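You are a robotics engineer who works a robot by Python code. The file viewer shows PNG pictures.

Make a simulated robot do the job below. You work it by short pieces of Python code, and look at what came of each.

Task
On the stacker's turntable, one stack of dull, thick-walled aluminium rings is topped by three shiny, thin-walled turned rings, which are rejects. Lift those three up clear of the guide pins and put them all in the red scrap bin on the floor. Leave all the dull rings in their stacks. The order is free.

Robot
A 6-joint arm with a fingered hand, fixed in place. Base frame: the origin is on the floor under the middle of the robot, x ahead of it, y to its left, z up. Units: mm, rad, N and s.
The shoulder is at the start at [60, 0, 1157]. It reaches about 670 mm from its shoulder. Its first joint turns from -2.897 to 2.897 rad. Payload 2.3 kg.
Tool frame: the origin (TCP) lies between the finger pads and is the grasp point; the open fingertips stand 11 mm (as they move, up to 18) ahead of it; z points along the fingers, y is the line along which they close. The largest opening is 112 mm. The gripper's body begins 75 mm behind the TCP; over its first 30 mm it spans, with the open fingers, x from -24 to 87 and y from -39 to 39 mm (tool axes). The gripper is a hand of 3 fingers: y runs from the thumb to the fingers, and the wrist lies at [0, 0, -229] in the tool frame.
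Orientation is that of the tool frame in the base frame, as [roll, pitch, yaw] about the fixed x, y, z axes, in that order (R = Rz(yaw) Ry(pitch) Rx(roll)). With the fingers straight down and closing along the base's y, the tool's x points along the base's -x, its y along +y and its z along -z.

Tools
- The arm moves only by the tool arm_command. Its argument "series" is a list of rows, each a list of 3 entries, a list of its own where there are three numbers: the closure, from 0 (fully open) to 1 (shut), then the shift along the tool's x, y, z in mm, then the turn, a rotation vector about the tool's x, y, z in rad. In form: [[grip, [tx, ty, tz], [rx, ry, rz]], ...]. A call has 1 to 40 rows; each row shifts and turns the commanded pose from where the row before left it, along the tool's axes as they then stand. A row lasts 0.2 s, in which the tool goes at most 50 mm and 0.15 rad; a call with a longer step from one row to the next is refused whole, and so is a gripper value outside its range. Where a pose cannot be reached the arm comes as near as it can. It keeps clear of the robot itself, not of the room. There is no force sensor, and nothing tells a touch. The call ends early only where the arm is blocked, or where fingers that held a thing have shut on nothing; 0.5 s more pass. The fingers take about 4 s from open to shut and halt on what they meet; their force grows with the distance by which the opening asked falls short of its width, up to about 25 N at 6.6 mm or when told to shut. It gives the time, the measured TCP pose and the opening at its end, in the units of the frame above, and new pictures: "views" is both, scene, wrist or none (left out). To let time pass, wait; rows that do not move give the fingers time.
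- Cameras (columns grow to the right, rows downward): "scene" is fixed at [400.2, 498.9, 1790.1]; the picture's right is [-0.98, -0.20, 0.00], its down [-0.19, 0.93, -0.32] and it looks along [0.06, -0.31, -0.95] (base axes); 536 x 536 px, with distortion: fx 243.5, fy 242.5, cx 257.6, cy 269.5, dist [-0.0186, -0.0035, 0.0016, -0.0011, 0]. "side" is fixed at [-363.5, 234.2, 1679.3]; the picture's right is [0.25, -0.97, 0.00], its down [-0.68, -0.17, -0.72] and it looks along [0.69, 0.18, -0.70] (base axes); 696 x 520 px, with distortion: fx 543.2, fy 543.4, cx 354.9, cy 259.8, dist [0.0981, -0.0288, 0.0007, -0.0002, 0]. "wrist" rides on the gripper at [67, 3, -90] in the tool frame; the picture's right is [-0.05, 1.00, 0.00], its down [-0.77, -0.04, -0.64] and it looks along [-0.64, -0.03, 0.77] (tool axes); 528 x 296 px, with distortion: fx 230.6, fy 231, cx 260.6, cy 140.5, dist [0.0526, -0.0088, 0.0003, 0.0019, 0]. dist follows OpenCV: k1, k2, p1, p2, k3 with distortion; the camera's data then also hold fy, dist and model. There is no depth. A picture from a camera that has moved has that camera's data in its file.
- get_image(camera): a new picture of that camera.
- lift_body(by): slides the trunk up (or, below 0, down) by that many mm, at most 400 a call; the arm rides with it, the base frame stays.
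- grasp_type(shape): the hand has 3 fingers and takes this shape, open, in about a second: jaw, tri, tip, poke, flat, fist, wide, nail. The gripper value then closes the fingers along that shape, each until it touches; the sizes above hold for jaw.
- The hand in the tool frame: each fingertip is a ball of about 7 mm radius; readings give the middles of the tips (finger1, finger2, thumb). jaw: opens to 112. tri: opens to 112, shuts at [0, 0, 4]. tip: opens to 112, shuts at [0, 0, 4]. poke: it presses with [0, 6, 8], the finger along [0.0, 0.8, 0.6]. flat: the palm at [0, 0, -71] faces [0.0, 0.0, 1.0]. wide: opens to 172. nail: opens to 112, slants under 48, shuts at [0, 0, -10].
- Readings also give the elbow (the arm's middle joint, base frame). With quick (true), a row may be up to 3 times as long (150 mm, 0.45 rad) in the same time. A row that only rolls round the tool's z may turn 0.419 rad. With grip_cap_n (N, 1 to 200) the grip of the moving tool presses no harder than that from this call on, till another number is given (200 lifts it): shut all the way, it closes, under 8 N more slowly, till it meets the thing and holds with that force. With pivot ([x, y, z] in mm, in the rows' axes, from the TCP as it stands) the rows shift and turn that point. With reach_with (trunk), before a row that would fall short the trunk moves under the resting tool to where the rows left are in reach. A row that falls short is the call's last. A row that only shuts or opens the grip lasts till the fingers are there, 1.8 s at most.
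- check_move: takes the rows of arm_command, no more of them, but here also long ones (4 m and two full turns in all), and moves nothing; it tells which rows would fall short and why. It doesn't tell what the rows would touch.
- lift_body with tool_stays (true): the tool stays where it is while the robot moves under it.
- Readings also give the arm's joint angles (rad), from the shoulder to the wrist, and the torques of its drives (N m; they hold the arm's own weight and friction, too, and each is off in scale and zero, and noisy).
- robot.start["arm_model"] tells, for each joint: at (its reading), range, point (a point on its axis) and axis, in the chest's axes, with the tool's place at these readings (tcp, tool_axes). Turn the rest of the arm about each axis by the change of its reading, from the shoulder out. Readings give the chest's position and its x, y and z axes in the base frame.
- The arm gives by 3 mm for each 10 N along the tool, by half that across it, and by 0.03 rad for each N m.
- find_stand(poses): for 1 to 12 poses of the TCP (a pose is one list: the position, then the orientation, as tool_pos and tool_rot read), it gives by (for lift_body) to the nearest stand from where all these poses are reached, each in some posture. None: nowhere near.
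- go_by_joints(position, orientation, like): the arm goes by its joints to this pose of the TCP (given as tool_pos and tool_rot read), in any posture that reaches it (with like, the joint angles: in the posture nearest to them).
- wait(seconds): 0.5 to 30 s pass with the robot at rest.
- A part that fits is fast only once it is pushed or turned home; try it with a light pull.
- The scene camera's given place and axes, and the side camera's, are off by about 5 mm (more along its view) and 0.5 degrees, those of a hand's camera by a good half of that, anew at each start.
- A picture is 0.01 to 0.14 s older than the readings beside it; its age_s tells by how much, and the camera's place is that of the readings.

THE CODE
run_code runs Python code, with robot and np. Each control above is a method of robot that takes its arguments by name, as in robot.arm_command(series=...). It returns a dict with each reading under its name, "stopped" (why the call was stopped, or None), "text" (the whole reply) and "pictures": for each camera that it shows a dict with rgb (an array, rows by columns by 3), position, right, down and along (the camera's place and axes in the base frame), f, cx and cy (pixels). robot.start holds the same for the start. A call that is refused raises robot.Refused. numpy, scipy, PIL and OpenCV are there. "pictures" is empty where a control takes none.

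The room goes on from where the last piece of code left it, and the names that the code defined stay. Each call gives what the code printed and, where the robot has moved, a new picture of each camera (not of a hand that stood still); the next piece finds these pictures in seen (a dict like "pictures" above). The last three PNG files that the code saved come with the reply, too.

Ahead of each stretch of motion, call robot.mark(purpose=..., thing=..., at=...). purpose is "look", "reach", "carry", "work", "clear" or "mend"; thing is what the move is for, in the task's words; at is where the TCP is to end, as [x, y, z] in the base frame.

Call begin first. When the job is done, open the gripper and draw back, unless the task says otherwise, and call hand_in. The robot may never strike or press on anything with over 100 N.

Request:
begin()

```text
The code runs in /workdir/runs/start0.
clock: 0.0
tool_pos: [161.2, 174.2, 1273.5]
tool_rot: [3.14, 0.0, 3.14]
grip_width: 112.0
shape: jaw
fingertips: [[9.4, 62.0, 5.0], [-10.2, 63.1, 4.8], [-0.3, -62.5, 4.4]]
joint angles: [-1.03, -0.042, 0.0, 1.185, -1.11, 2.656, -1.649]
joint torques: [-0.01, -2.58, -0.09, -2.11, 0.03, 0.01, 0.01]
elbow: [67.7, 16.7, 1388.2]
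trunk travel left (down, up): [-512.0, 78.0]
chest position: [-1.4, 1.4, 1156.3]
chest axes: [[1.0, 0.0, 0.001], [0.0, 1.0, -0.0016], [-0.001, 0.0016, 1.0]]
at 0 s; pictures: scene, wrist, side
```

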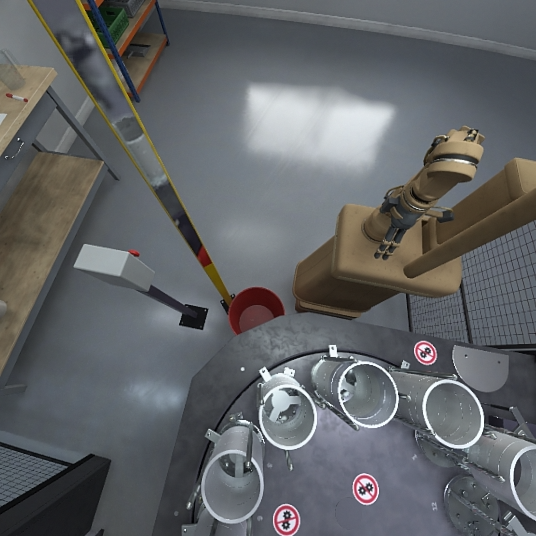

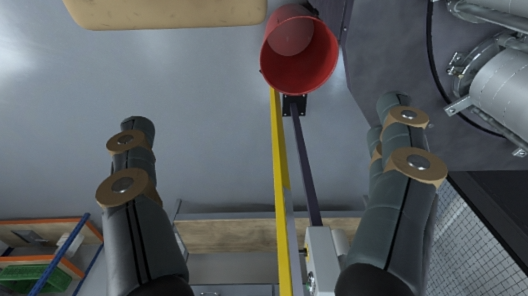

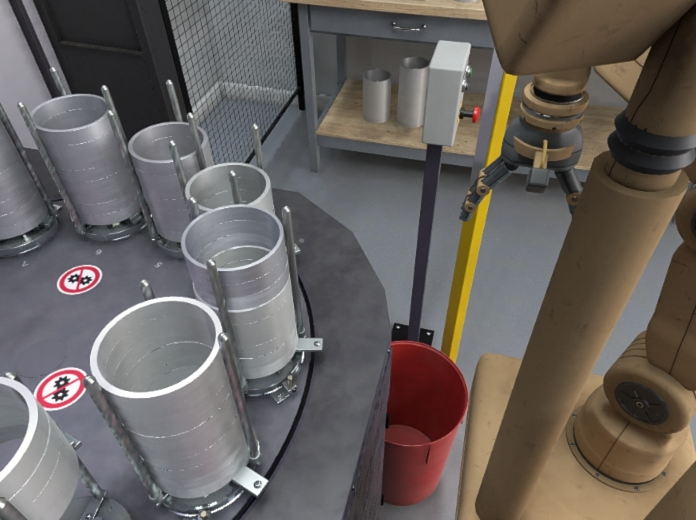

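```python
import numpy as np, cv2
from PIL import Image
st=robot.start
print(st.keys())
print(st['arm_model'])
for k,p in st['pictures'].items():
    print(k,{a:b for a,b in p.items() if a!='rgb'})
def up(p,box,s,name):
    im=Image.fromarray(p['rgb'] if isinstance(p,dict) else p).crop(box)
    im=im.resize((im.width*s,im.height*s),Image.LANCZOS); im.save(name)
up(st['pictures']['scene'],(180,290,536,536),4,'a.png')
up(st['pictures']['side'],(0,40,400,520),3,'b.png')
```

```text
dict_keys(['stopped', 'text', 'clock', 'tool_pos', 'tool_rot', 'grip_width', 'shape', 'fingertips', 'joint angles', 'joint torques', 'elbow', 'trunk travel left (down, up)', 'chest position', 'chest axes', 'pictures', 'arm_model'])
{'at': [-1.03009, -0.04259, 0.0, 1.1849, -1.10933, 2.65709, -1.65003], 'range': [[-2.86234, 2.86234], [-1.46608, 2.05949], [0.0, 0.0], [0.03491, 2.56563], [-2.86234, 2.86234], [-2.86234, 2.86234], [-3.00197, 3.00197]], 'point': [[61.0, -1.6, -141.2], [61.2, -1.9, 0.0], [59.7, -4.5, 68.6], [71.8, 15.1, 229.9], [97.1, 57.0, 285.3], [164.4, 168.9, 345.1], [164.3, 169.3, 275.1]], 'axis': [[-0.001, 0.0016, -1.0], [-0.8573, 0.5147, 0.0017], [0.0, 0.0, 0.0], [-0.8573, 0.5147, 0.0017], [0.4686, 0.7792, 0.4163], [0.069, 0.8655, -0.4961], [-0.0017, 0.0048, -1.0]], 'slides': [False, False, False, False, False, False, False], 'tcp': [164.0, 170.0, 116.4], 'tool_axes': [[-1.0, 0.0016, 0.0018], [0.0016, 1.0, 0.0048], [-0.0017, 0.0048, -1.0]]}
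scene {'position': array([ 400.2,  498.9, 1790.1]), 'right': array([-0.9797, -0.2005,  0.    ]), 'down': array([-0.1902,  0.9294, -0.3164]), 'along': array([ 0.0634, -0.31  , -0.9486]), 'f': 243.5, 'cx': 257.6, 'cy': 269.5, 'fy': 242.5, 'dist': array([-0.0186, -0.0035,  0.0016, -0.0011,  0.    ]), 'model': 'radial', 'age_s': 0.119}
wrist {'position': array([  93.4,  177.4, 1362.7]), 'right': array([4.880e-02, 9.988e-01, 2.000e-04]), 'down': array([ 0.771 , -0.0378,  0.6357]), 'along': array([ 0.6349, -0.0308, -0.772 ]), 'f': 230.6, 'cx': 260.6, 'cy': 140.5, 'fy': 231.0, 'dist': array([ 0.0526, -0.0088,  0.0003,  0.0019,  0.    ]), 'model': 'radial', 'age_s': 0.124}
side {'position': array([-363.5,  234.2, 1679.3]), 'right': array([ 0.2494, -0.9684,  0.    ]), 'down': array([-0.6768, -0.1743, -0.7152]), 'along': array([ 0.6926,  0.1784, -0.6989]), 'f': 543.2, 'cx': 354.9, 'cy': 259.8, 'fy': 543.4, 'dist': array([ 0.0981, -0.0288,  0.0007, -0.0002,  0.    ]), 'model': 'radial', 'age_s': 0.132}
at 0 s; pictures: a.png, b.png
```

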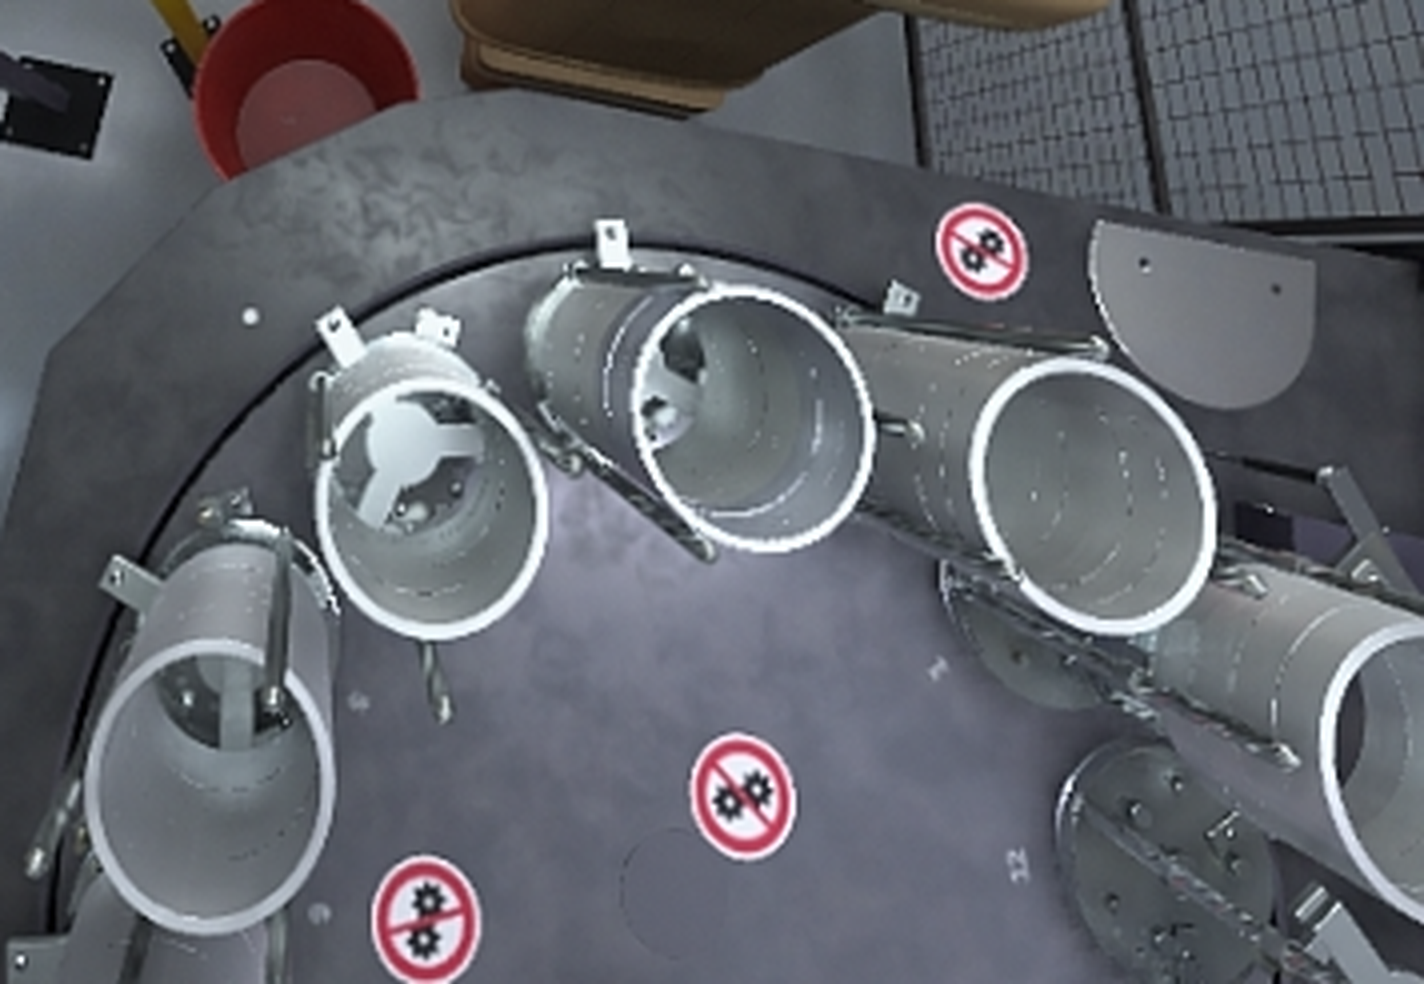

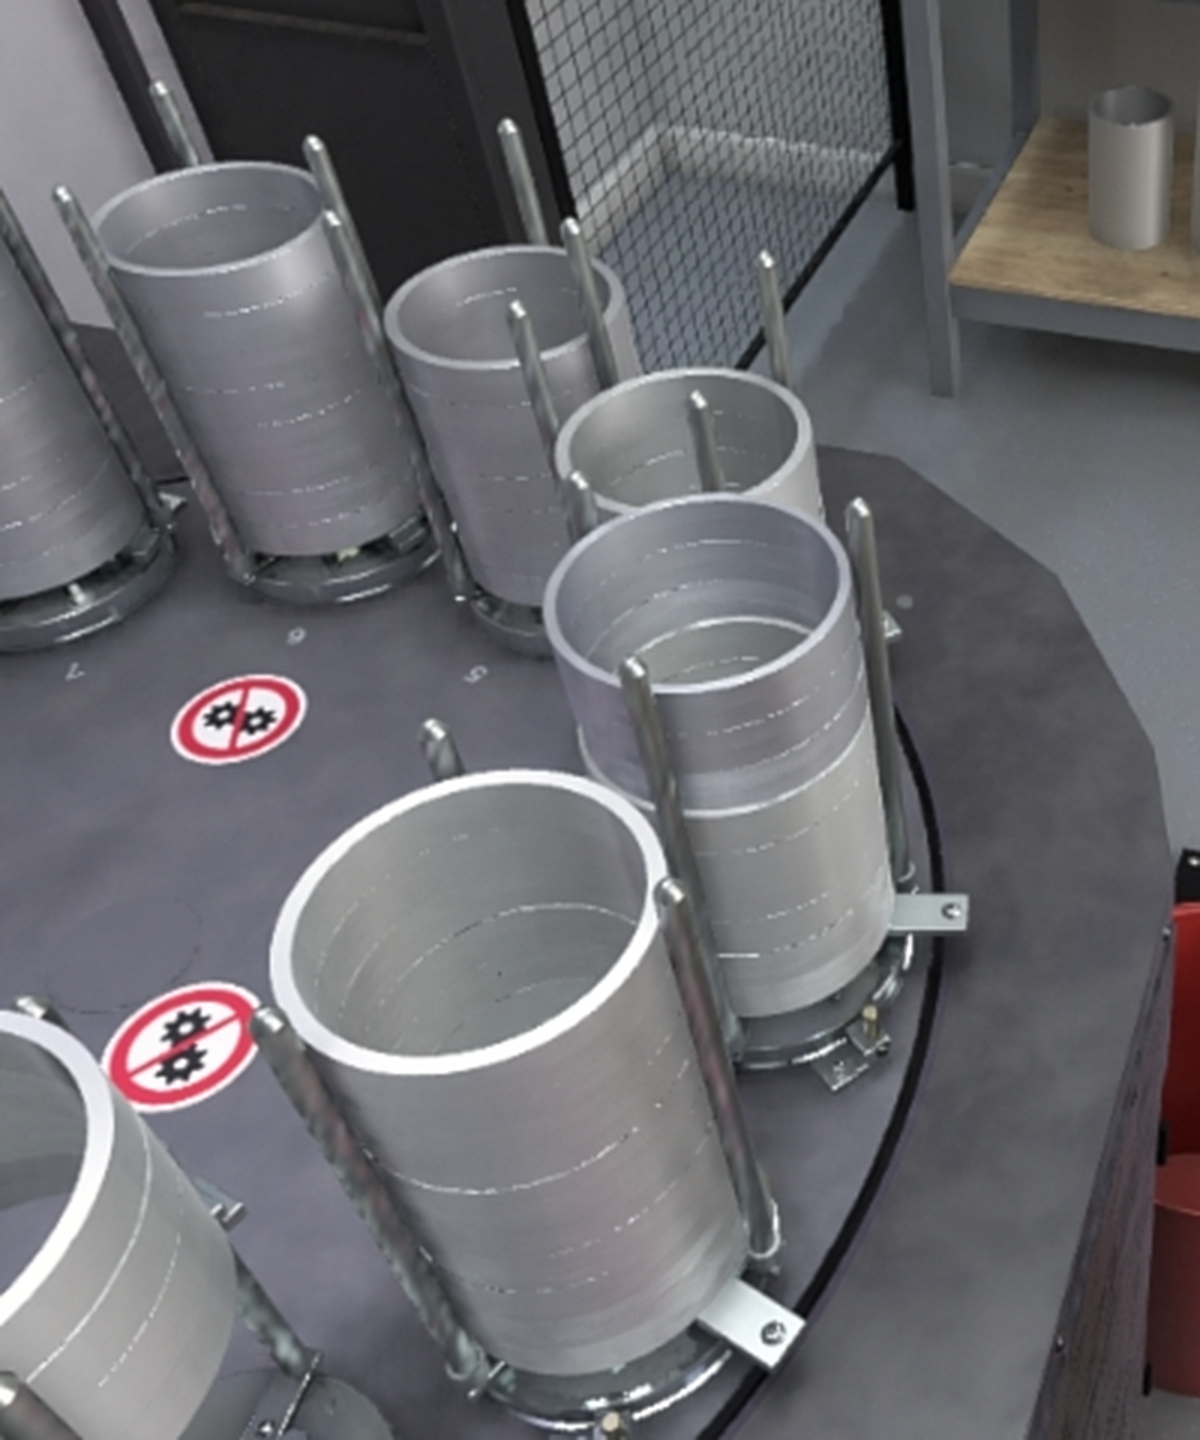

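```python
from scipy.optimize import least_squares
from scipy.spatial.transform import Rotation as Rot
def K(p): return np.array([[p['f'],0,p['cx']],[0,p['fy'],p['cy']],[0,0,1.]])
def Rc(p):
    R=np.array([p['right'],p['down'],p['along']],float); u,s,v=np.linalg.svd(R); return u@v
def proj(p,X):
    X=np.atleast_2d(np.array(X,float)); c=(X-p['position'])@Rc(p).T
    return cv2.projectPoints(c,np.zeros(3),np.zeros(3),K(p),np.array(p['dist'],float))[0][:,0]
def ray(p,uv):
    n=cv2.undistortPoints(np.array([[uv]],float),K(p),np.array(p['dist'],float))[0,0]
    d=np.array([n[0],n[1],1])@Rc(p); return d/np.linalg.norm(d)
def atz(p,uv,z):
    d=ray(p,uv); return p['position']+d*(z-p['position'][2])/d[2]
def tri(*obs):
    A=np.zeros((3,3));b=np.zeros(3)
    for p,uv in obs:
        d=ray(p,uv);M=np.eye(3)-np.outer(d,d);A+=M;b+=M@p['position']
    X=np.linalg.solve(A,b)
    return X,[np.round(proj(p,X)[0]-uv,1) for p,uv in obs]
S0=st['pictures']['scene'];D0=st['pictures']['side'];W0=st['pictures']['wrist']
def avg(cam,n=8):
    ps=[robot.get_image(camera=cam)['pictures'][cam] for i in range(n)]
    p=dict(ps[0]); p['rgb']=np.mean([q['rgb'].astype(float) for q in ps],0).round().astype(np.uint8); return p
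S0=avg('scene');D0=avg('side');W0=avg('wrist')
up(S0,(300,335,420,445),10,'a.png')
up(D0,(165,160,335,410),6,'b.png')
```

```text
at 0 s; pictures: a.png, b.png
```

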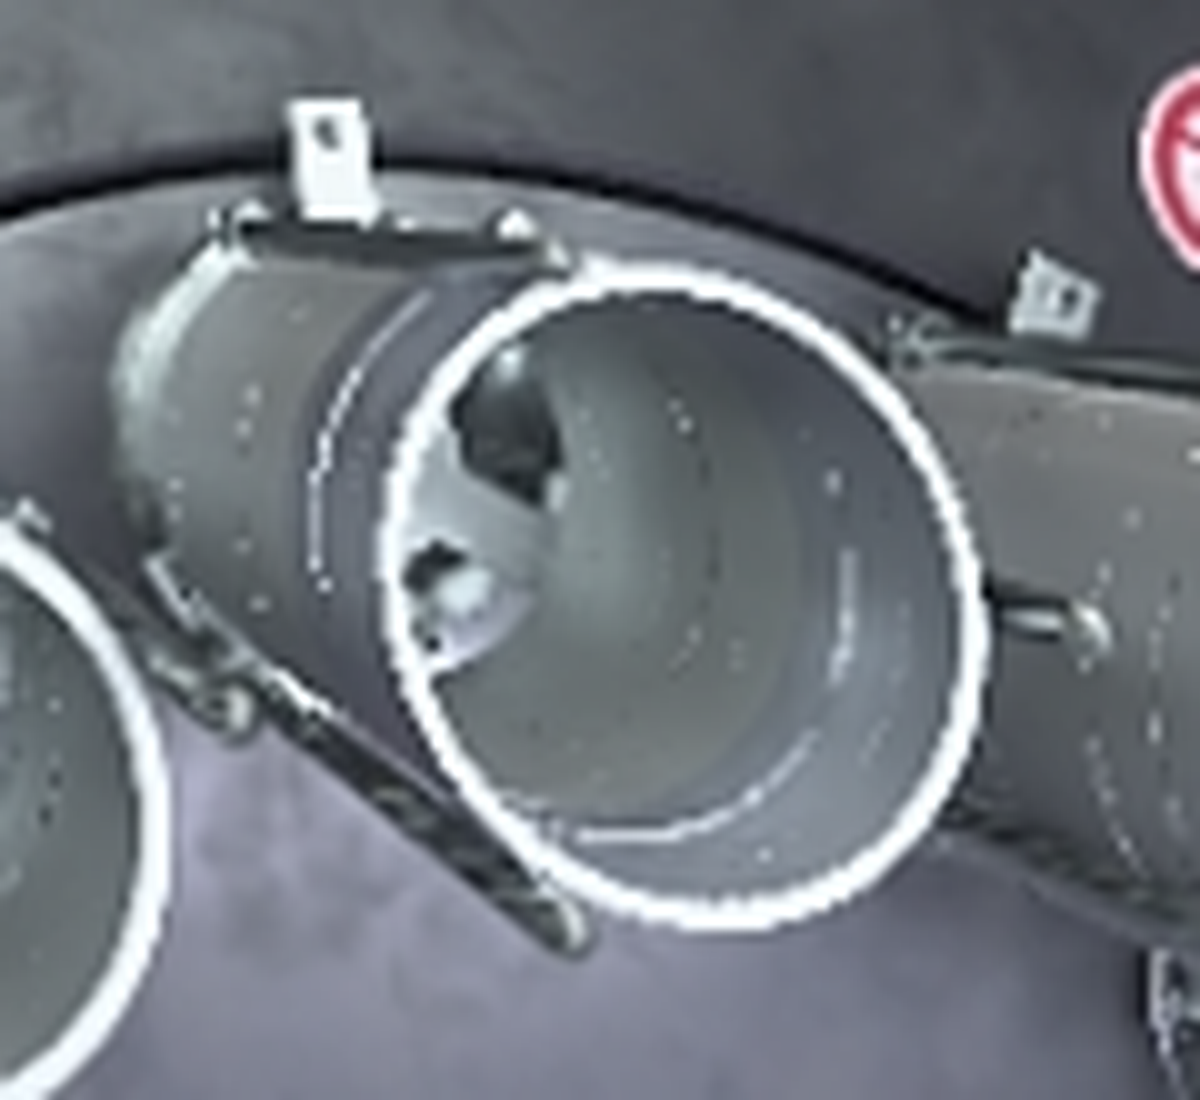

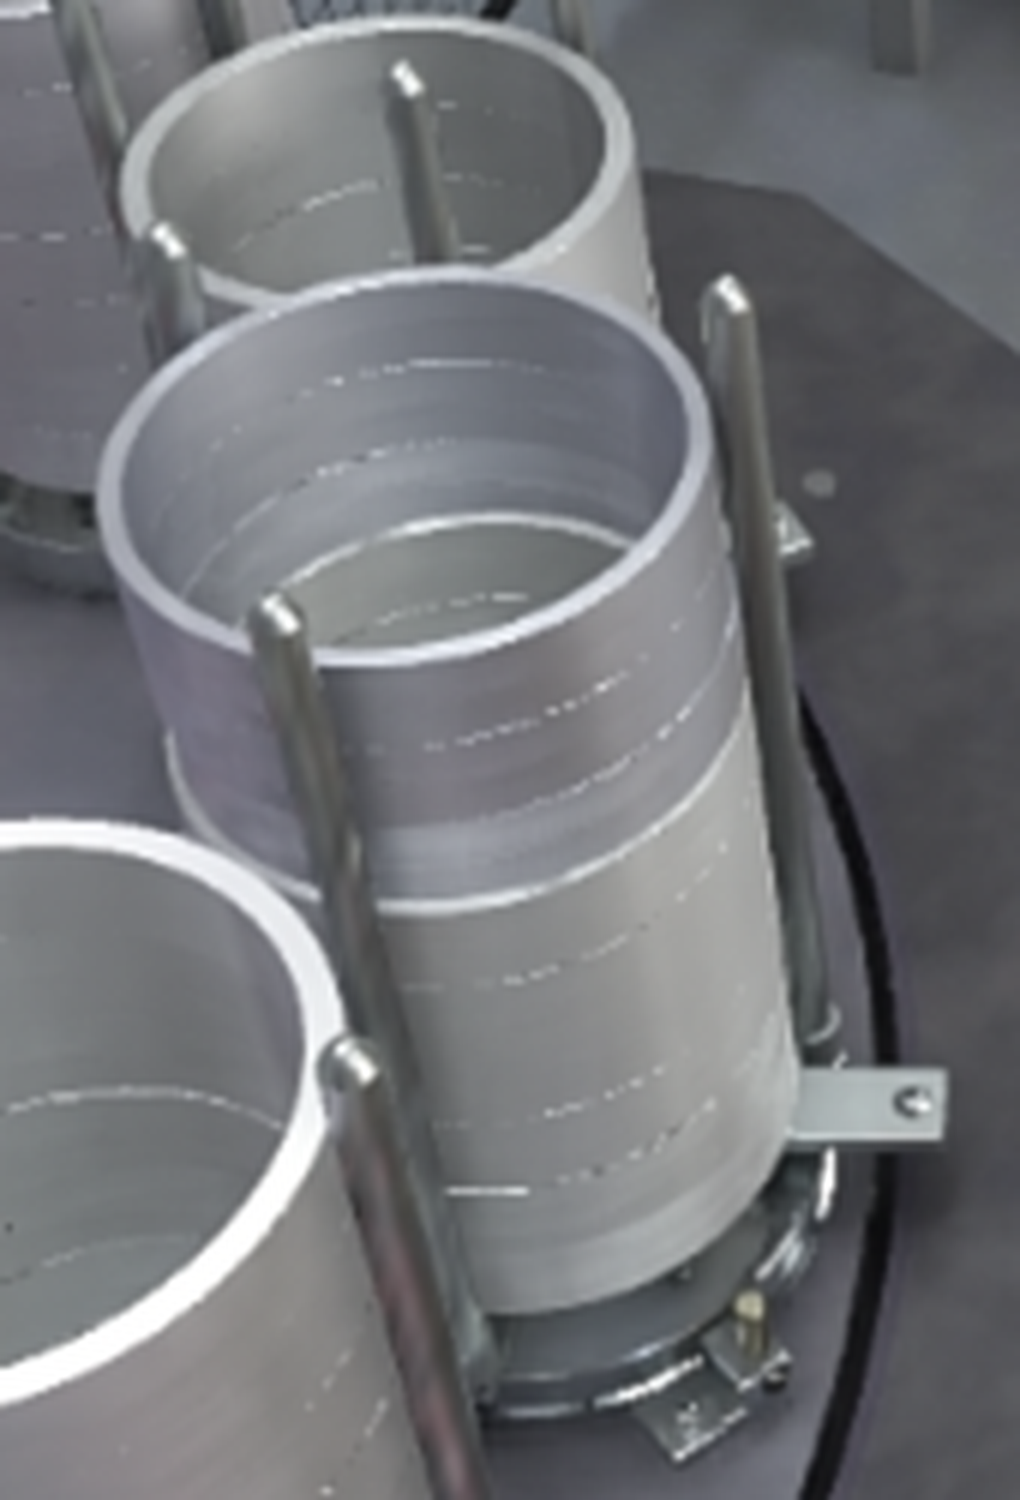

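```python
sa=lambda x,y:np.array([300+x/10-.5,335+y/10-.5])
sb=lambda x,y:np.array([165+x/6-.5,160+y/6-.5])
for nm,a,b in [('pinA',(560,255),(728,290)),('pinB',(570,930),(165,238)),('pinC',(1088,625),(278,612)),('hole',(328,133),(912,1102))]:
    print(nm,tri((S0,sa(*a)),(D0,sb(*b))))
print('sign',tri((S0,np.array([180+743/4-.5,290+796/4-.5])),(D0,np.array([186/3-.5,40+1046/3-.5]))))
print('sign',tri((S0,np.array([180+426/4-.5,290+921/4-.5])),(D0,np.array([239/3-.5,40+719/3-.5]))))
print('dot',tri((S0,np.array([180+250/4-.5,290+316/4-.5])),(D0,sb(819,484))))
rimS=[sa(*q) for q in [(393,560),(410,450),(470,345),(550,292),(650,277),(750,305),(850,380),(930,490),(972,600),(965,720),(920,820),(840,890),(730,916),(620,895),(520,835),(440,735)]]
rimD=[sb(*q) for q in [(110,490),(135,420),(200,350),(300,297),(440,274),(560,291),(650,340),(698,420),(680,500),(600,585),(500,635),(380,657),(230,635),(140,570)]]
def fitc(obs,x0,fix={}):
    def f(x):
        x=x.copy()
        r=[]
        for k,v in fix.items(): r.append((x[k]-v)*100)
        for p,pts in obs:
            for uv in pts:
                X=atz(p,uv,x[2]); r.append(np.hypot(*(X[:2]-x[:2]))-x[3])
        return r
    s=least_squares(f,x0); return s.x,np.std(s.fun)
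print(fitc([(S0,rimS),(D0,rimD)],[100,550,1100,70]))
for z in (1080,1100,1120,1140,1160):
    print(z,fitc([(S0,rimS)],[100,550,z,70],{2:z}),fitc([(D0,rimD)],[100,550,z,70],{2:z}))
up(S0,(170,220,330,360),7,'a.png')
up(D0,(360,310,500,520),5,'b.png')
up(W0,(220,0,380,140),7,'c.png')
```

```text
pinA (array([ 179.7868143 ,  473.98814803, 1206.74678477]), [array([-0.2, -0.8]), array([-1.2, -0. ])])
pinB (array([ 166.37174637,  607.51782754, 1205.65379231]), [array([-0.4, -1.2]), array([-1.6, -0.3])])
pinC (array([  58.77386221,  528.31900781, 1205.31288378]), [array([-0.3, -0.7]), array([-1.1, -0.1])])
hole (array([158.53315373, 438.52374161, 939.64476498]), [array([-0.2, -1. ]), array([-1.9,  0.1])])
sign (array([  3.33794617, 822.21609984, 899.96047908]), [array([-0.5, -1.5]), array([-2.5, -0.3])])
sign (array([224.61199797, 943.10738952, 898.97733609]), [array([-0.3, -1.8]), array([-2.3, -0.5])])
dot (array([441.45079427, 564.23672158, 895.82343168]), [array([-0.1, -1.1]), array([-1.6,  0. ])])
(array([ 136.33219032,  539.09722236, 1179.21701203,   65.79638296]), np.float64(1.8970022566768034))
1080 (array([  92.65215326,  547.93012585, 1080.00000426,   76.80633834]), np.float64(1.3334425345831837)) (array([ 236.63210126,  596.85571793, 1080.00000049,   78.44894674]), np.float64(0.4414693661981107))
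1100 (array([ 101.31425276,  546.54919003, 1100.00000414,   74.6430842 ]), np.float64(1.2958860626895585)) (array([ 216.60433215,  584.75307425, 1100.00000047,   75.8309275 ]), np.float64(0.4267365323520553))
1120 (array([ 109.97635228,  545.16825423, 1120.00000402,   72.47983005]), np.float64(1.2583295907959244)) (array([ 196.57656305,  572.65043057, 1120.00000046,   73.21290825]), np.float64(0.41200369850595503))
1140 (array([ 118.63845188,  543.78731835, 1140.0000039 ,   70.31657591]), np.float64(1.2207731189023134)) (array([ 176.54879394,  560.54778689, 1140.00000044,   70.594889  ]), np.float64(0.397270864659846))
1160 (array([ 127.30055164,  542.40638215, 1160.00000378,   68.15332177]), np.float64(1.1832166470087053)) (array([ 156.52102484,  548.4451432 , 1160.00000042,   67.97686976]), np.float64(0.3825380308137747))
at 0 s; pictures: a.png, b.png, c.png
```

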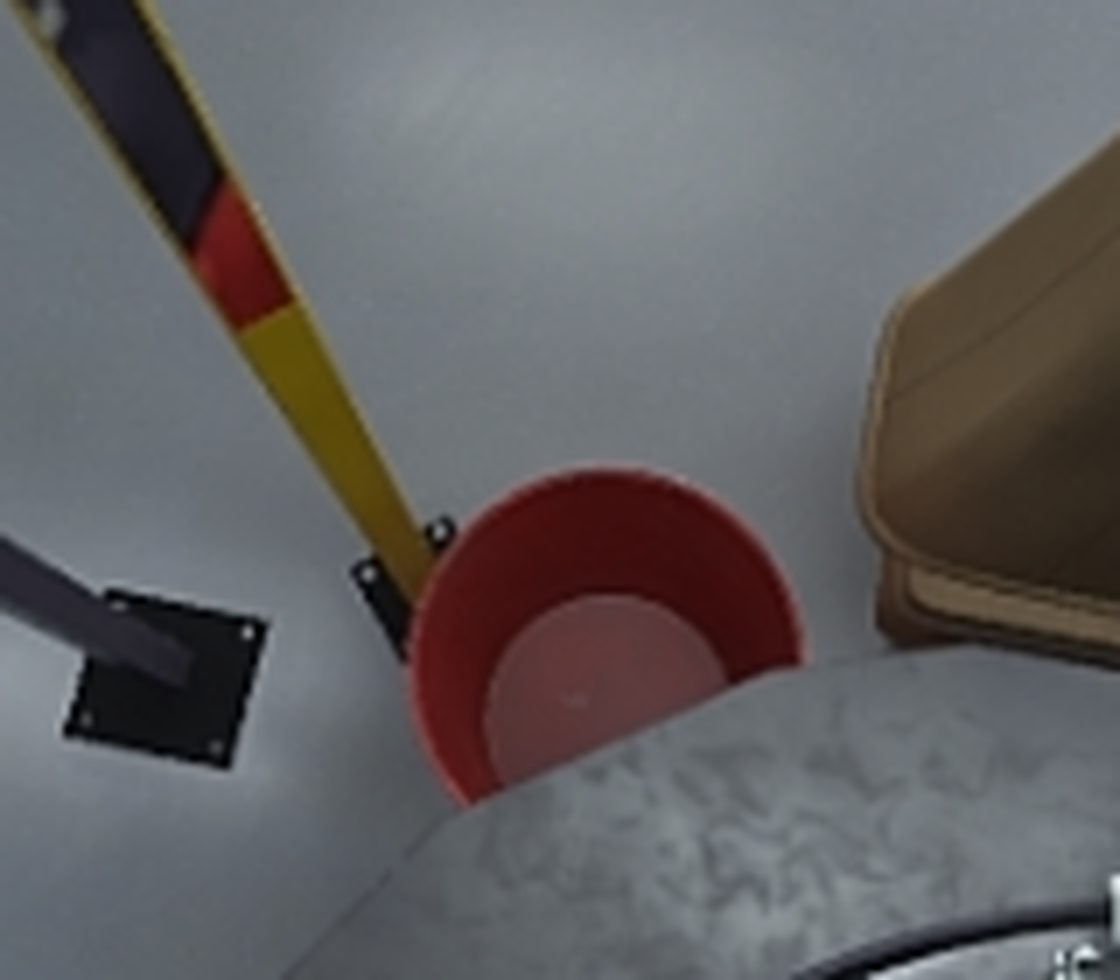

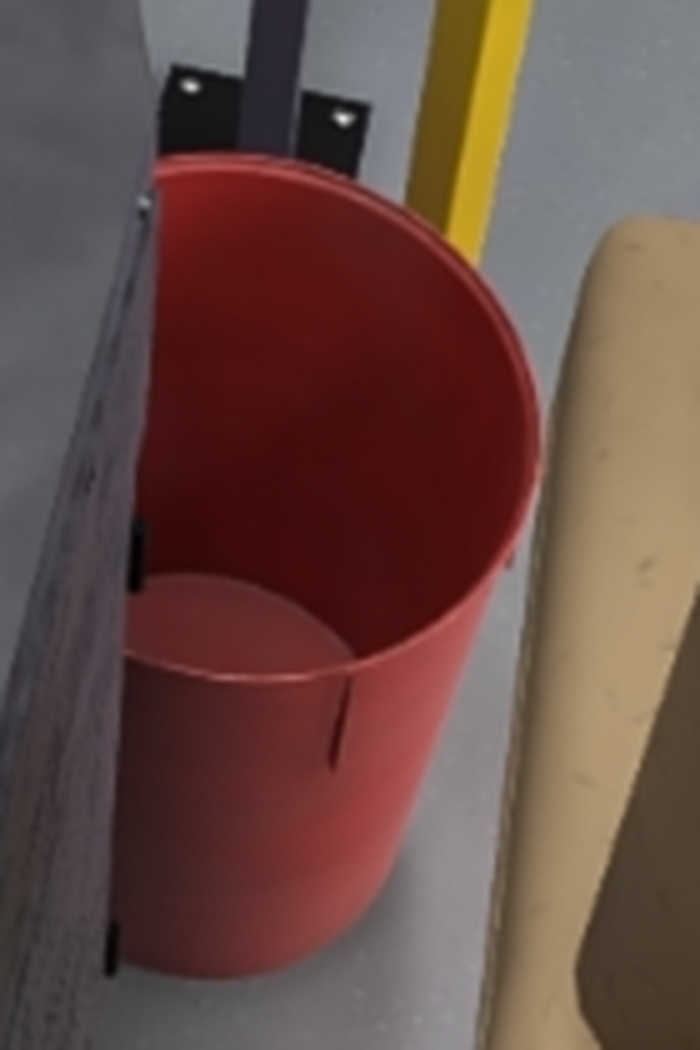

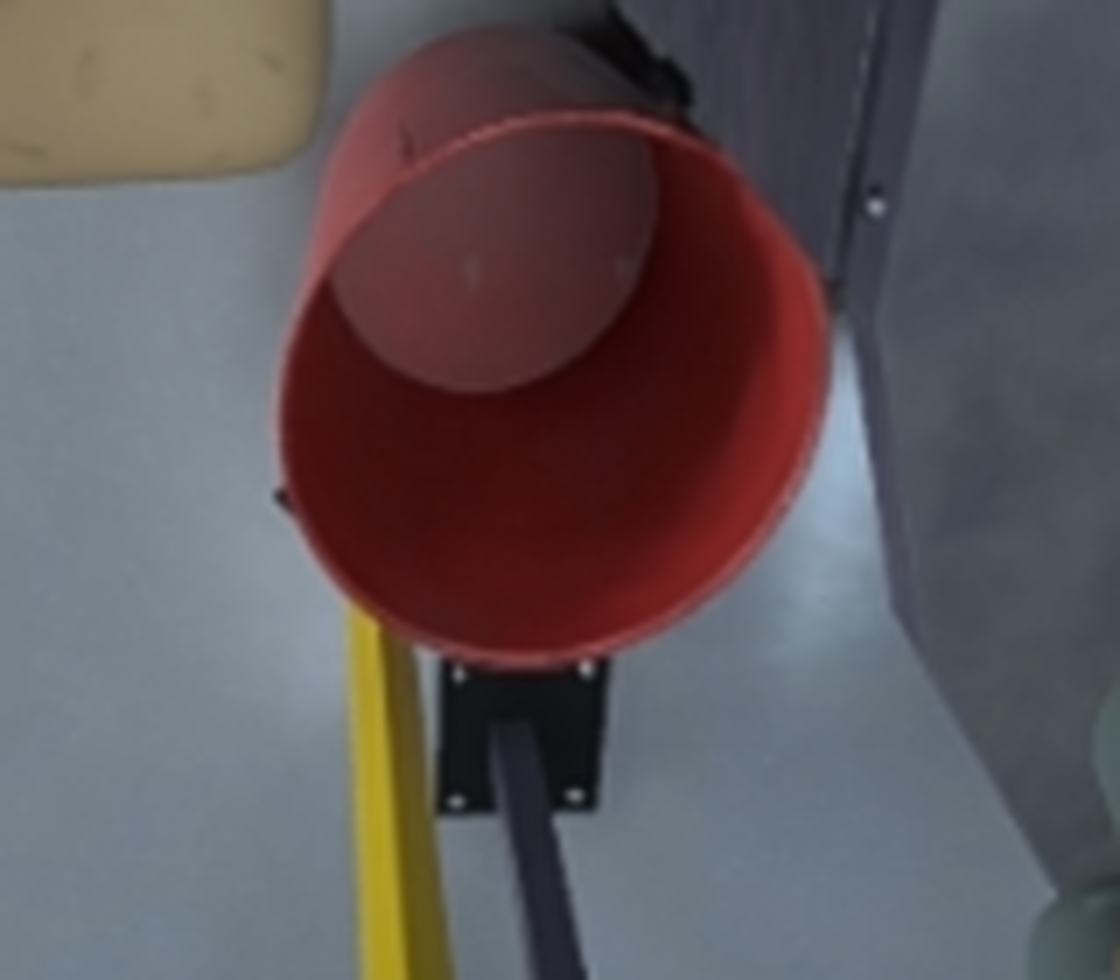

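```python
a_=lambda x,y:np.array([170+x/7-.5,220+y/7-.5])
b_=lambda x,y:np.array([360+x/5-.5,310+y/5-.5])
c_=lambda x,y:np.array([220+x/7-.5,y/7-.5])
bS=[a_(*q) for q in [(460,795),(420,730),(411,660),(430,580),(490,505),(600,467),(700,492),(775,570),(803,650)]]
bD=[b_(*q) for q in [(160,165),(230,158),(330,178),(420,228),(500,320),(537,440),(505,550),(430,630),(340,668),(240,678),(135,657)]]
bW=[c_(*q) for q in [(282,420),(305,310),(380,200),(470,138),(580,116),(700,145),(790,230),(828,340),(800,470),(720,580),(620,645),(520,660),(410,637),(320,550)]]
print('bin rim',fitc([(S0,bS),(D0,bD),(W0,bW)],[450,250,400,150]))
print(fitc([(S0,bS),(D0,bD)],[450,250,400,150]),fitc([(W0,bW),(D0,bD)],[450,250,400,150]),fitc([(W0,bW),(S0,bS)],[450,250,400,150]))
fS=[a_(*q) for q in [(495,775),(485,715),(510,640),(600,595),(680,620),(725,680)]]
fD=[b_(*q) for q in [(150,580),(200,574),(280,595),(350,650)]]
fW=[c_(*q) for q in [(335,290),(380,360),(470,392),(580,350),(650,240),(655,160)]]
print('bin bottom',fitc([(S0,fS),(D0,fD),(W0,fW)],[450,250,0,120]))
# seams: intersect with cylinder
def cyl(p,uv,c,r,far):
    d=ray(p,uv);o=p['position'][:2]-c
    A=d[:2]@d[:2];B=2*o@d[:2];C=o@o-r*r
    t=(-B+(1 if far else -1)*np.sqrt(B*B-4*A*C))/(2*A); return p['position']+t*d
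x,_=fitc([(D0,rimD)],[100,550,1179,70],{2:1179}); print(x); c=x[:2]
outD=[sb(*q) for q in [(97,495),(440,265),(711,430),(380,666)]]
inD=[sb(*q) for q in [(122,490),(440,283),(686,430),(380,649)]]
print([np.hypot(*(atz(D0,u,1179)[:2]-c)) for u in outD+inD])
for q in [(440,363),(440,440),(360,458),(470,515),(490,598)]: print('in',q,cyl(D0,sb(*q),c,62.7,True))
for q in [(470,742),(580,700),(480,820),(590,778),(440,901),(520,980)]: print('out',q,cyl(D0,sb(*q),c,68.3,False))
# table edge
for q in [(985,645),(770,672),(450,815),(290,970)]: print('table',atz(S0,a_(*q),897))
for q in [(385,290),(391,340),(380,400),(353,515)]: print('table',atz(D0,np.array(q,float),897))
print('post base',atz(S0,a_(430,590),0),'button base',atz(S0,a_(168,678),0))
up(S0,(260,100,536,340),4,'a.png')
up(D0,(400,0,696,520),2,'b.png')
up(W0,(0,0,528,296),2,'c.png')
```

```text
bin rim (array([448.01372567, 308.48650863, 415.2756804 , 157.68822697]), np.float64(3.6754130225085047))
(array([449.58789702, 303.46647031, 409.97428556, 157.56195666]), np.float64(1.6999619323912247)) (array([453.1781644 , 310.3436319 , 405.21257229, 159.54811148]), np.float64(4.059706067993559)) (array([446.65007678, 310.49455336, 426.38750985, 155.37599157]), np.float64(1.75960691036593))
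bin bottom (array([447.14739696, 312.1265536 ,   1.42365979, 130.02609641]), np.float64(3.8882802216676327))
[ 137.49464417  536.94763172 1179.00000041   65.48975147]
[np.float64(68.46997851557704), np.float64(69.03556166624551), np.float64(68.77545620336515), np.float64(68.49893905294132), np.float64(63.08173788752832), np.float64(62.02832962950321), np.float64(63.0504188031888), np.float64(63.32049972564094)]
in (440, 363) [ 196.38102381  558.48096152 1153.35495376]
in (440, 440) [ 194.98638471  561.96741928 1128.30178372]
in (360, 458) [ 184.10854633  578.88131896 1127.79551359]
in (470, 515) [ 196.36217837  558.5324277  1101.96135945]
in (490, 598) [ 196.67696613  557.65373631 1071.81353456]
out (470, 742) [  79.11939666  501.49032672 1152.07030884]
out (580, 700) [  96.3563516   482.42671019 1152.98376562]
out (480, 820) [  78.43153394  502.64837503 1126.76020602]
out (590, 778) [  95.69241785  482.93407903 1127.83638974]
out (440, 901) [  73.15105143  514.03929103 1101.42693543]
out (520, 980) [  79.18991545  501.37448723 1069.3325615 ]
table [238.49578237 328.25539691 897.        ]
table [346.31340476 364.54705331 897.        ]
table [492.57989392 468.01663849 897.        ]
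table [552.75233313 556.15444671 897.        ]
table [344.88541872 356.08619439 897.        ]
table [229.46290908 320.33969678 897.        ]
table [107.09745796 313.37078393 897.        ]
table [-74.12721651 311.39753085 897.        ]
post base [659.35124096 216.5165641    0.        ] button base [904.85657819 361.29349214   0.        ]
at 0 s; pictures: a.png, b.png, c.png
```

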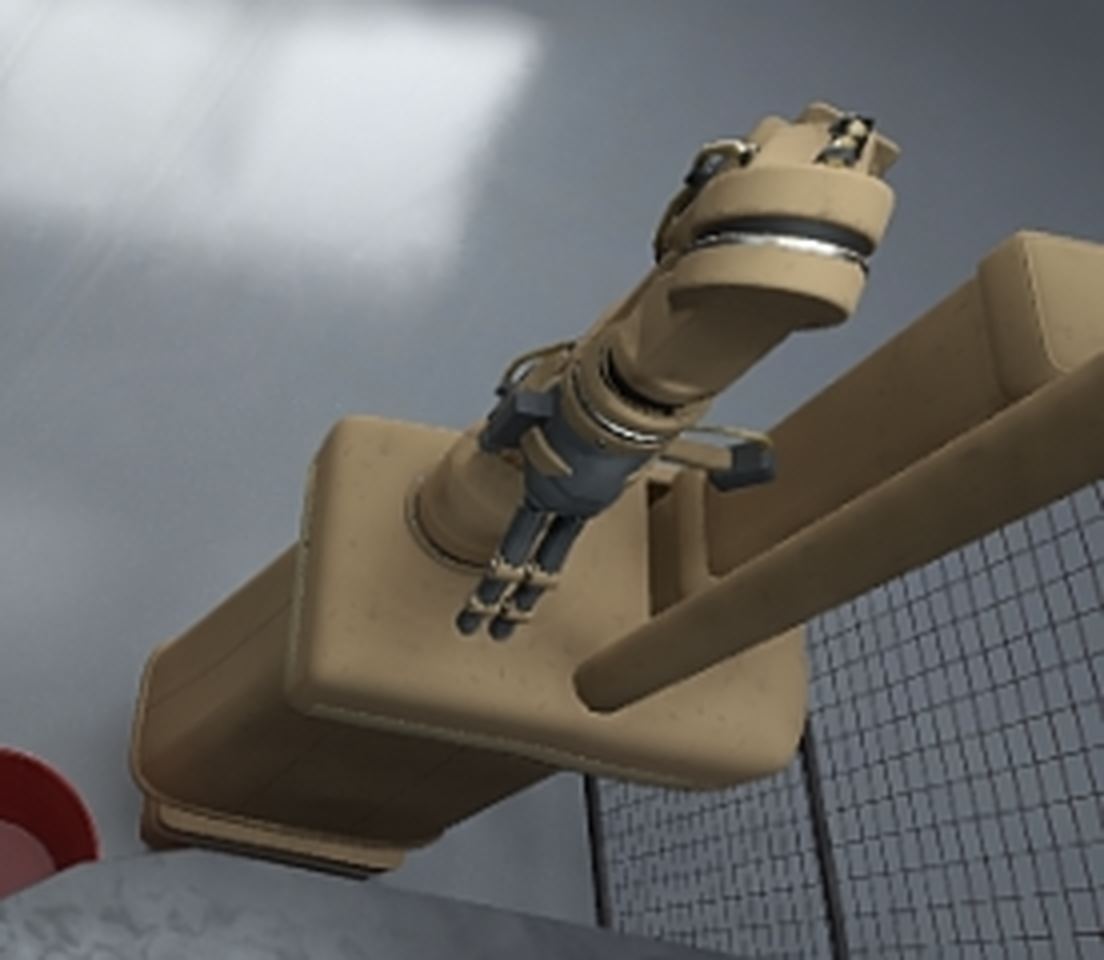

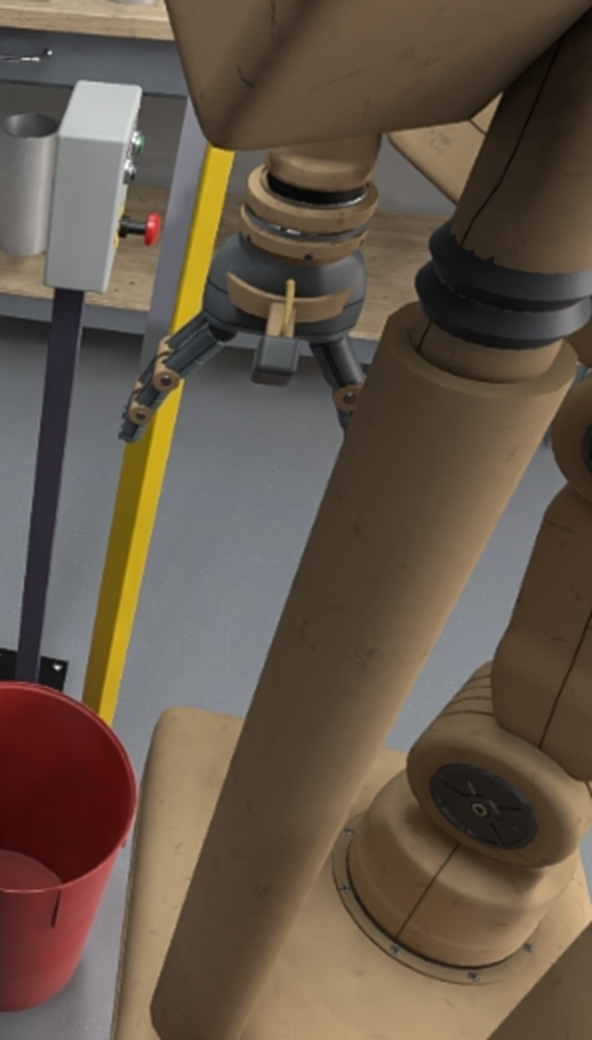

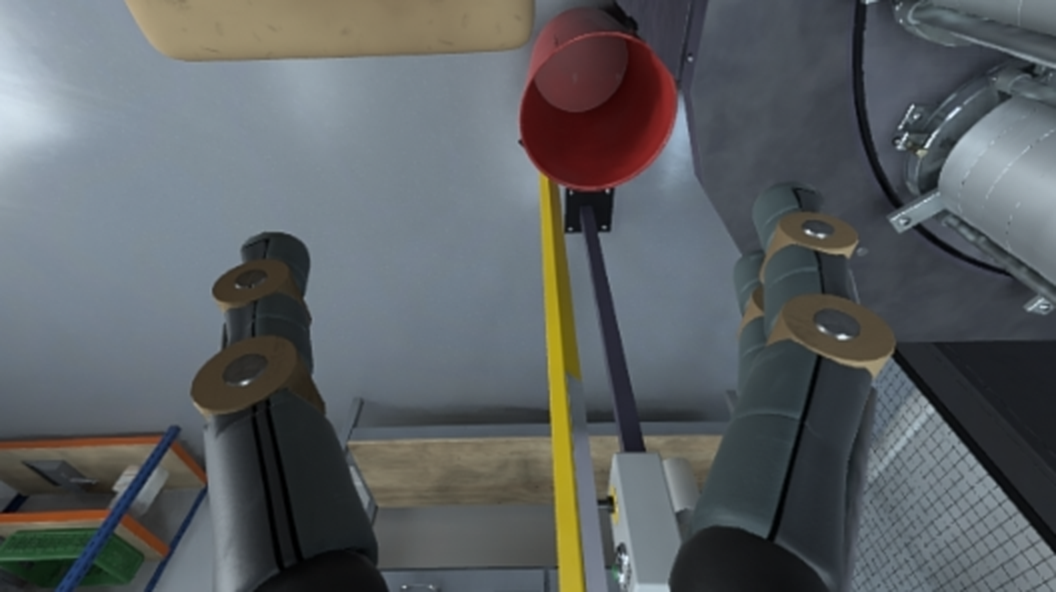

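```python
C=np.array([136.,537.5]); Rm=65.7
def ori(phi,th):
    # phi: bearing (deg) of the pinch point from the ring centre; th: lean (deg), fingers pointing toward the centre
    u=-np.array([np.cos(np.radians(phi)),np.sin(np.radians(phi)),0]); t=np.radians(th)
    z=u*np.sin(t)+np.array([0,0,-np.cos(t)]); y=u*np.cos(t)+np.array([0,0,np.sin(t)])
    return np.array([np.cross(y,z),y,z]).T
def rpy(R): return Rot.from_matrix(R).as_euler('xyz').tolist()
def wall(phi,z,r=Rm): return np.array([C[0]+r*np.cos(np.radians(phi)),C[1]+r*np.sin(np.radians(phi)),z])
for z in (1117,1168,1235,1260):
    for th in (0,10,14,16,18,20,22,24,26,28,30,33):
        r=robot.find_stand(poses=[wall(-110,z).tolist()+rpy(ori(-110,th))])
        print(z,th,r['text'].replace('\n',' | ')[:150])
        if r.get('by') is not None: break
sA=lambda x,y:np.array([180+x/4-.5,290+y/4-.5]); sB=lambda x,y:np.array([x/3-.5,40+y/3-.5])
print(tri((S0,sA(1100,347)),(D0,sB(670,888))))
print(tri((S0,sA(1015,572)),(D0,sB(432,728))))
print(tri((S0,sA(572,463)),(D0,sB(698,398))))
print(tri((S0,sA(325,447)),(D0,sB(766,258))))
# finger geometry from side view
for q in [(215,330),(167,380),(141,413),(128,435)]:
    uv=np.array([400+q[0]/2-.5,q[1]/2-.5]); d=ray(D0,uv); X=D0['position']+d*(145-D0['position'][0])/d[0]; print(X-np.array(st['tool_pos']))
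```

```text
1117 0 by: None
1117 10 by: None
1117 14 by: None
1117 16 by: None
1117 18 by: None
1117 20 by: None
1117 22 by: None
1117 24 by: None
1117 26 by: 0.0
1168 0 by: None
1168 10 by: None
1168 14 by: None
1168 16 by: None
1168 18 by: None
1168 20 by: None
1168 22 by: None
1168 24 by: None
1168 26 by: None
1168 28 by: None
1168 30 by: None
1168 33 by: 0.0
1235 0 by: None
1235 10 by: None
1235 14 by: None
1235 16 by: None
1235 18 by: None
1235 20 by: None
1235 22 by: None
1235 24 by: None
1235 26 by: None
1235 28 by: None
1235 30 by: None
1235 33 by: None
1260 0 by: None
1260 10 by: None
1260 14 by: None
1260 16 by: None
1260 18 by: None
1260 20 by: None
1260 22 by: None
1260 24 by: None
1260 26 by: None
1260 28 by: None
1260 30 by: None
1260 33 by: None
(array([ -44.08458228,  465.72413072, 1206.06945236]), [array([-0.3, -0.6]), array([-1.3, -0.1])])
(array([   5.62394786,  587.40084724, 1207.46390303]), [array([-0.3, -0.6]), array([-1. , -0.2])])
(array([ 241.46040492,  580.00261434, 1204.76451864]), [array([-0.2, -0.9]), array([-1.2, -0.2])])
(array([ 373.26664642,  597.6903752 , 1204.65164148]), [array([-0.2, -1.3]), array([-1.6, -0.2])])
[-16.2         25.38061123  73.51065495]
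[-16.2         44.16858752  37.53276525]
[-16.2         54.60251284  12.21454377]
[-16.2         59.53056628  -5.14973092]
at 0 s; pictures: scene, wrist, side
```

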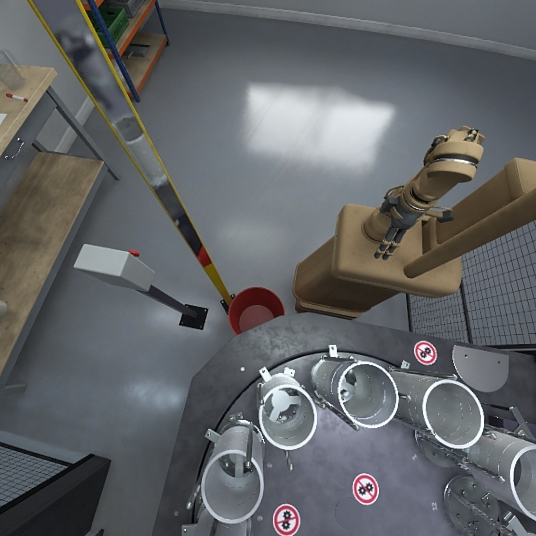

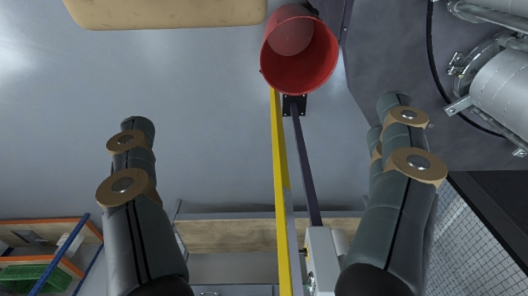

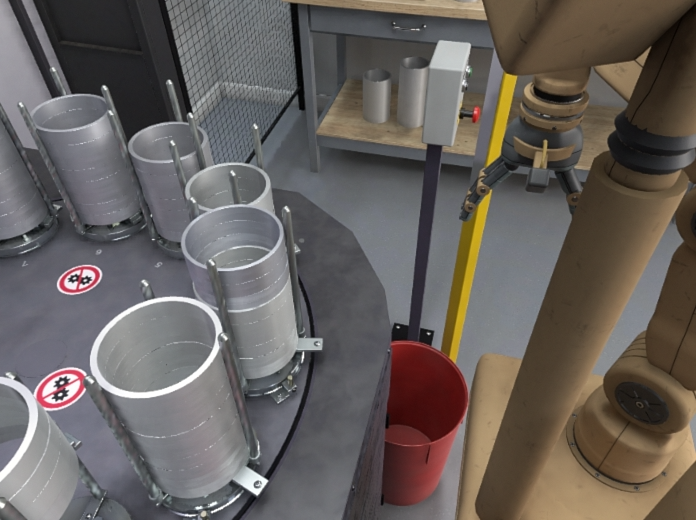

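```python
AM=st['arm_model']
def fk(q,chest=None,all=False):
    T=np.eye(4);pts=[]
    for i in range(7):
        p=np.array(AM['point'][i]);a=np.array(AM['axis'][i]); pts.append((T@np.r_[p,1])[:3])
        if np.linalg.norm(a)<.5: continue
        R=Rot.from_rotvec(a/np.linalg.norm(a)*(q[i]-AM['at'][i])).as_matrix()
        M=np.eye(4);M[:3,:3]=R;M[:3,3]=p-R@p;T=T@M
    P=(T@np.r_[AM['tcp'],1])[:3];R=T[:3,:3]@np.array(AM['tool_axes']).T
    return (P,R,np.array(pts)) if all else (P,R)
q=np.array(st['joint angles'])
for e in (0.035,0.15,0.27,0.4,0.5,0.6,0.8,1.0):
    q2=q.copy();q2[3]=e;P,R,pts=fk(q2,all=True);print(e,np.linalg.norm(pts[5]-pts[1]))
def Rm_(r): return Rot.from_euler('xyz',r).as_matrix()
def row(g,P0,R0,P1,R1): return [float(g),(R0.T@(P1-P0)).tolist(),Rot.from_matrix(R0.T@R1).as_rotvec().tolist()]
P0=np.array(st['tool_pos']);R0=Rm_(st['tool_rot'])
for z in (1117,1168,1235):
  for th in (0,10,14,18,22,26,30):
    r=robot.check_move(series=[row(0,P0,R0,wall(-105,z-78),ori(-105,th))])
    w=wall(-105,z-78)-229*ori(-105,th)[:,2]-np.array([60,0,1156.3])
    print(z,th,round(np.linalg.norm(w)),r['text'].replace('\n',' | '))
```

```text
0.035 440.9819781620013
0.15 443.2607771688333
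0.27 444.07896634787596
0.4 443.1646465999181
0.5 441.18917117594356
0.6 438.1127042081782
0.8 428.6904503203584
1.0 414.99251544963016
1117 0 491 would fall short: row 1 (row 1: the arm is stretched; short by 79.0 mm and 0.052 rad; no clear posture reaches the last pose from here; it does with the tool turned by [0.454, 0.262, 0.0] rad about the base axes; with reach_with the robot looks for a place from which the rows are in reach) | fingertips at the last pose, as now bent (base frame): [[127.0, 535.0, 1034.0], [146.0, 530.0, 1034.0], [104.0, 412.0, 1035.0]]
1117 10 452 would fall short: row 1 (row 1: the arm is stretched; short by 9.0 mm and 0.0 rad; the last pose is in reach with the trunk moved by 50.0 mm; with reach_with the robot looks for a place from which the rows are in reach) | fingertips at the last pose, as now bent (base frame): [[127.0, 535.0, 1045.0], [146.0, 530.0, 1045.0], [104.0, 414.0, 1024.0]]
1117 14 436 every row is in reach | fingertips at the last pose, as now bent (base frame): [[127.0, 535.0, 1049.0], [146.0, 530.0, 1049.0], [105.0, 415.0, 1020.0]]
1117 18 420 every row is in reach | fingertips at the last pose, as now bent (base frame): [[126.0, 534.0, 1053.0], [146.0, 529.0, 1053.0], [105.0, 416.0, 1016.0]]
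1117 22 404 every row is in reach | fingertips at the last pose, as now bent (base frame): [[126.0, 533.0, 1058.0], [145.0, 528.0, 1058.0], [106.0, 418.0, 1012.0]]
1117 26 389 every row is in reach | fingertips at the last pose, as now bent (base frame): [[126.0, 531.0, 1062.0], [145.0, 526.0, 1062.0], [106.0, 420.0, 1008.0]]
1117 30 374 every row is in reach | fingertips at the last pose, as now bent (base frame): [[125.0, 530.0, 1066.0], [145.0, 525.0, 1066.0], [107.0, 422.0, 1004.0]]
1168 0 505 would fall short: row 1 (row 1: the arm is stretched; short by 102.0 mm and 0.087 rad; no clear posture reaches the last pose from here; it does with the tool turned by [0.454, 0.262, 0.0] rad about the base axes; with reach_with the robot looks for a place from which the rows are in reach) | fingertips at the last pose, as now bent (base frame): [[127.0, 535.0, 1085.0], [146.0, 530.0, 1085.0], [104.0, 412.0, 1086.0]]
1168 10 466 would fall short: row 1 (row 1: the arm is stretched; short by 40.0 mm and 0.035 rad; no clear posture reaches the last pose from here; it does with the tool turned by [0.244, -0.07, 0.0] rad about the base axes; with reach_with the robot looks for a place from which the rows are in reach) | fingertips at the last pose, as now bent (base frame): [[127.0, 535.0, 1096.0], [146.0, 530.0, 1096.0], [104.0, 414.0, 1075.0]]
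1168 14 451 would fall short: row 1 (row 1: the arm is stretched; short by 8.0 mm and 0.0 rad; the last pose is in reach with the trunk moved by 50.0 mm; with reach_with the robot looks for a place from which the rows are in reach) | fingertips at the last pose, as now bent (base frame): [[127.0, 535.0, 1100.0], [146.0, 530.0, 1100.0], [105.0, 415.0, 1071.0]]
1168 18 435 every row is in reach | fingertips at the last pose, as now bent (base frame): [[126.0, 534.0, 1104.0], [146.0, 529.0, 1104.0], [105.0, 416.0, 1067.0]]
1168 22 419 every row is in reach | fingertips at the last pose, as now bent (base frame): [[126.0, 533.0, 1109.0], [145.0, 528.0, 1109.0], [106.0, 418.0, 1063.0]]
1168 26 403 every row is in reach | fingertips at the last pose, as now bent (base frame): [[126.0, 531.0, 1113.0], [145.0, 526.0, 1113.0], [106.0, 420.0, 1059.0]]
1168 30 388 every row is in reach | fingertips at the last pose, as now bent (base frame): [[125.0, 530.0, 1117.0], [145.0, 525.0, 1117.0], [107.0, 422.0, 1055.0]]
1235 0 530 would fall short: row 1 (row 1: joint 5 at its end (1 is at the shoulder); short by 148.0 mm and 0.105 rad; no clear posture reaches the last pose from here; with reach_with the robot looks for a place from which the rows are in reach) | fingertips at the last pose, as now bent (base frame): [[127.0, 535.0, 1152.0], [146.0, 530.0, 1152.0], [104.0, 412.0, 1153.0]]
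1235 10 493 would fall short: row 1 (row 1: the arm is stretched; short by 91.0 mm and 0.087 rad; no clear posture reaches the last pose from here; it does with the tool turned by [0.454, 0.262, 0.07] rad about the base axes; with reach_with the robot looks for a place from which the rows are in reach) | fingertips at the last pose, as now bent (base frame): [[127.0, 535.0, 1163.0], [146.0, 530.0, 1163.0], [104.0, 414.0, 1142.0]]
1235 14 478 would fall short: row 1 (row 1: the arm is stretched; short by 66.0 mm and 0.07 rad; no clear posture reaches the last pose from here; it does with the tool turned by [0.454, 0.244, 0.087] rad about the base axes; with reach_with the robot looks for a place from which the rows are in reach) | fingertips at the last pose, as now bent (base frame): [[127.0, 535.0, 1167.0], [146.0, 529.0, 1167.0], [105.0, 415.0, 1138.0]]
1235 18 463 would fall short: row 1 (row 1: the arm is stretched; short by 36.0 mm and 0.035 rad; the last pose is in reach with the trunk moved by 50.0 mm; with reach_with the robot looks for a place from which the rows are in reach) | fingertips at the last pose, as now bent (base frame): [[126.0, 534.0, 1171.0], [146.0, 529.0, 1171.0], [105.0, 416.0, 1134.0]]
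1235 22 447 every row is in reach | fingertips at the last pose, as now bent (base frame): [[126.0, 533.0, 1176.0], [145.0, 527.0, 1176.0], [106.0, 418.0, 1130.0]]
1235 26 431 every row is in reach | fingertips at the last pose, as now bent (base frame): [[126.0, 531.0, 1180.0], [145.0, 526.0, 1180.0], [106.0, 420.0, 1126.0]]
1235 30 415 every row is in reach | fingertips at the last pose, as now bent (base frame): [[125.0, 530.0, 1184.0], [145.0, 524.0, 1184.0], [107.0, 422.0, 1122.0]]
at 0 s; pictures: scene, wrist, side
```

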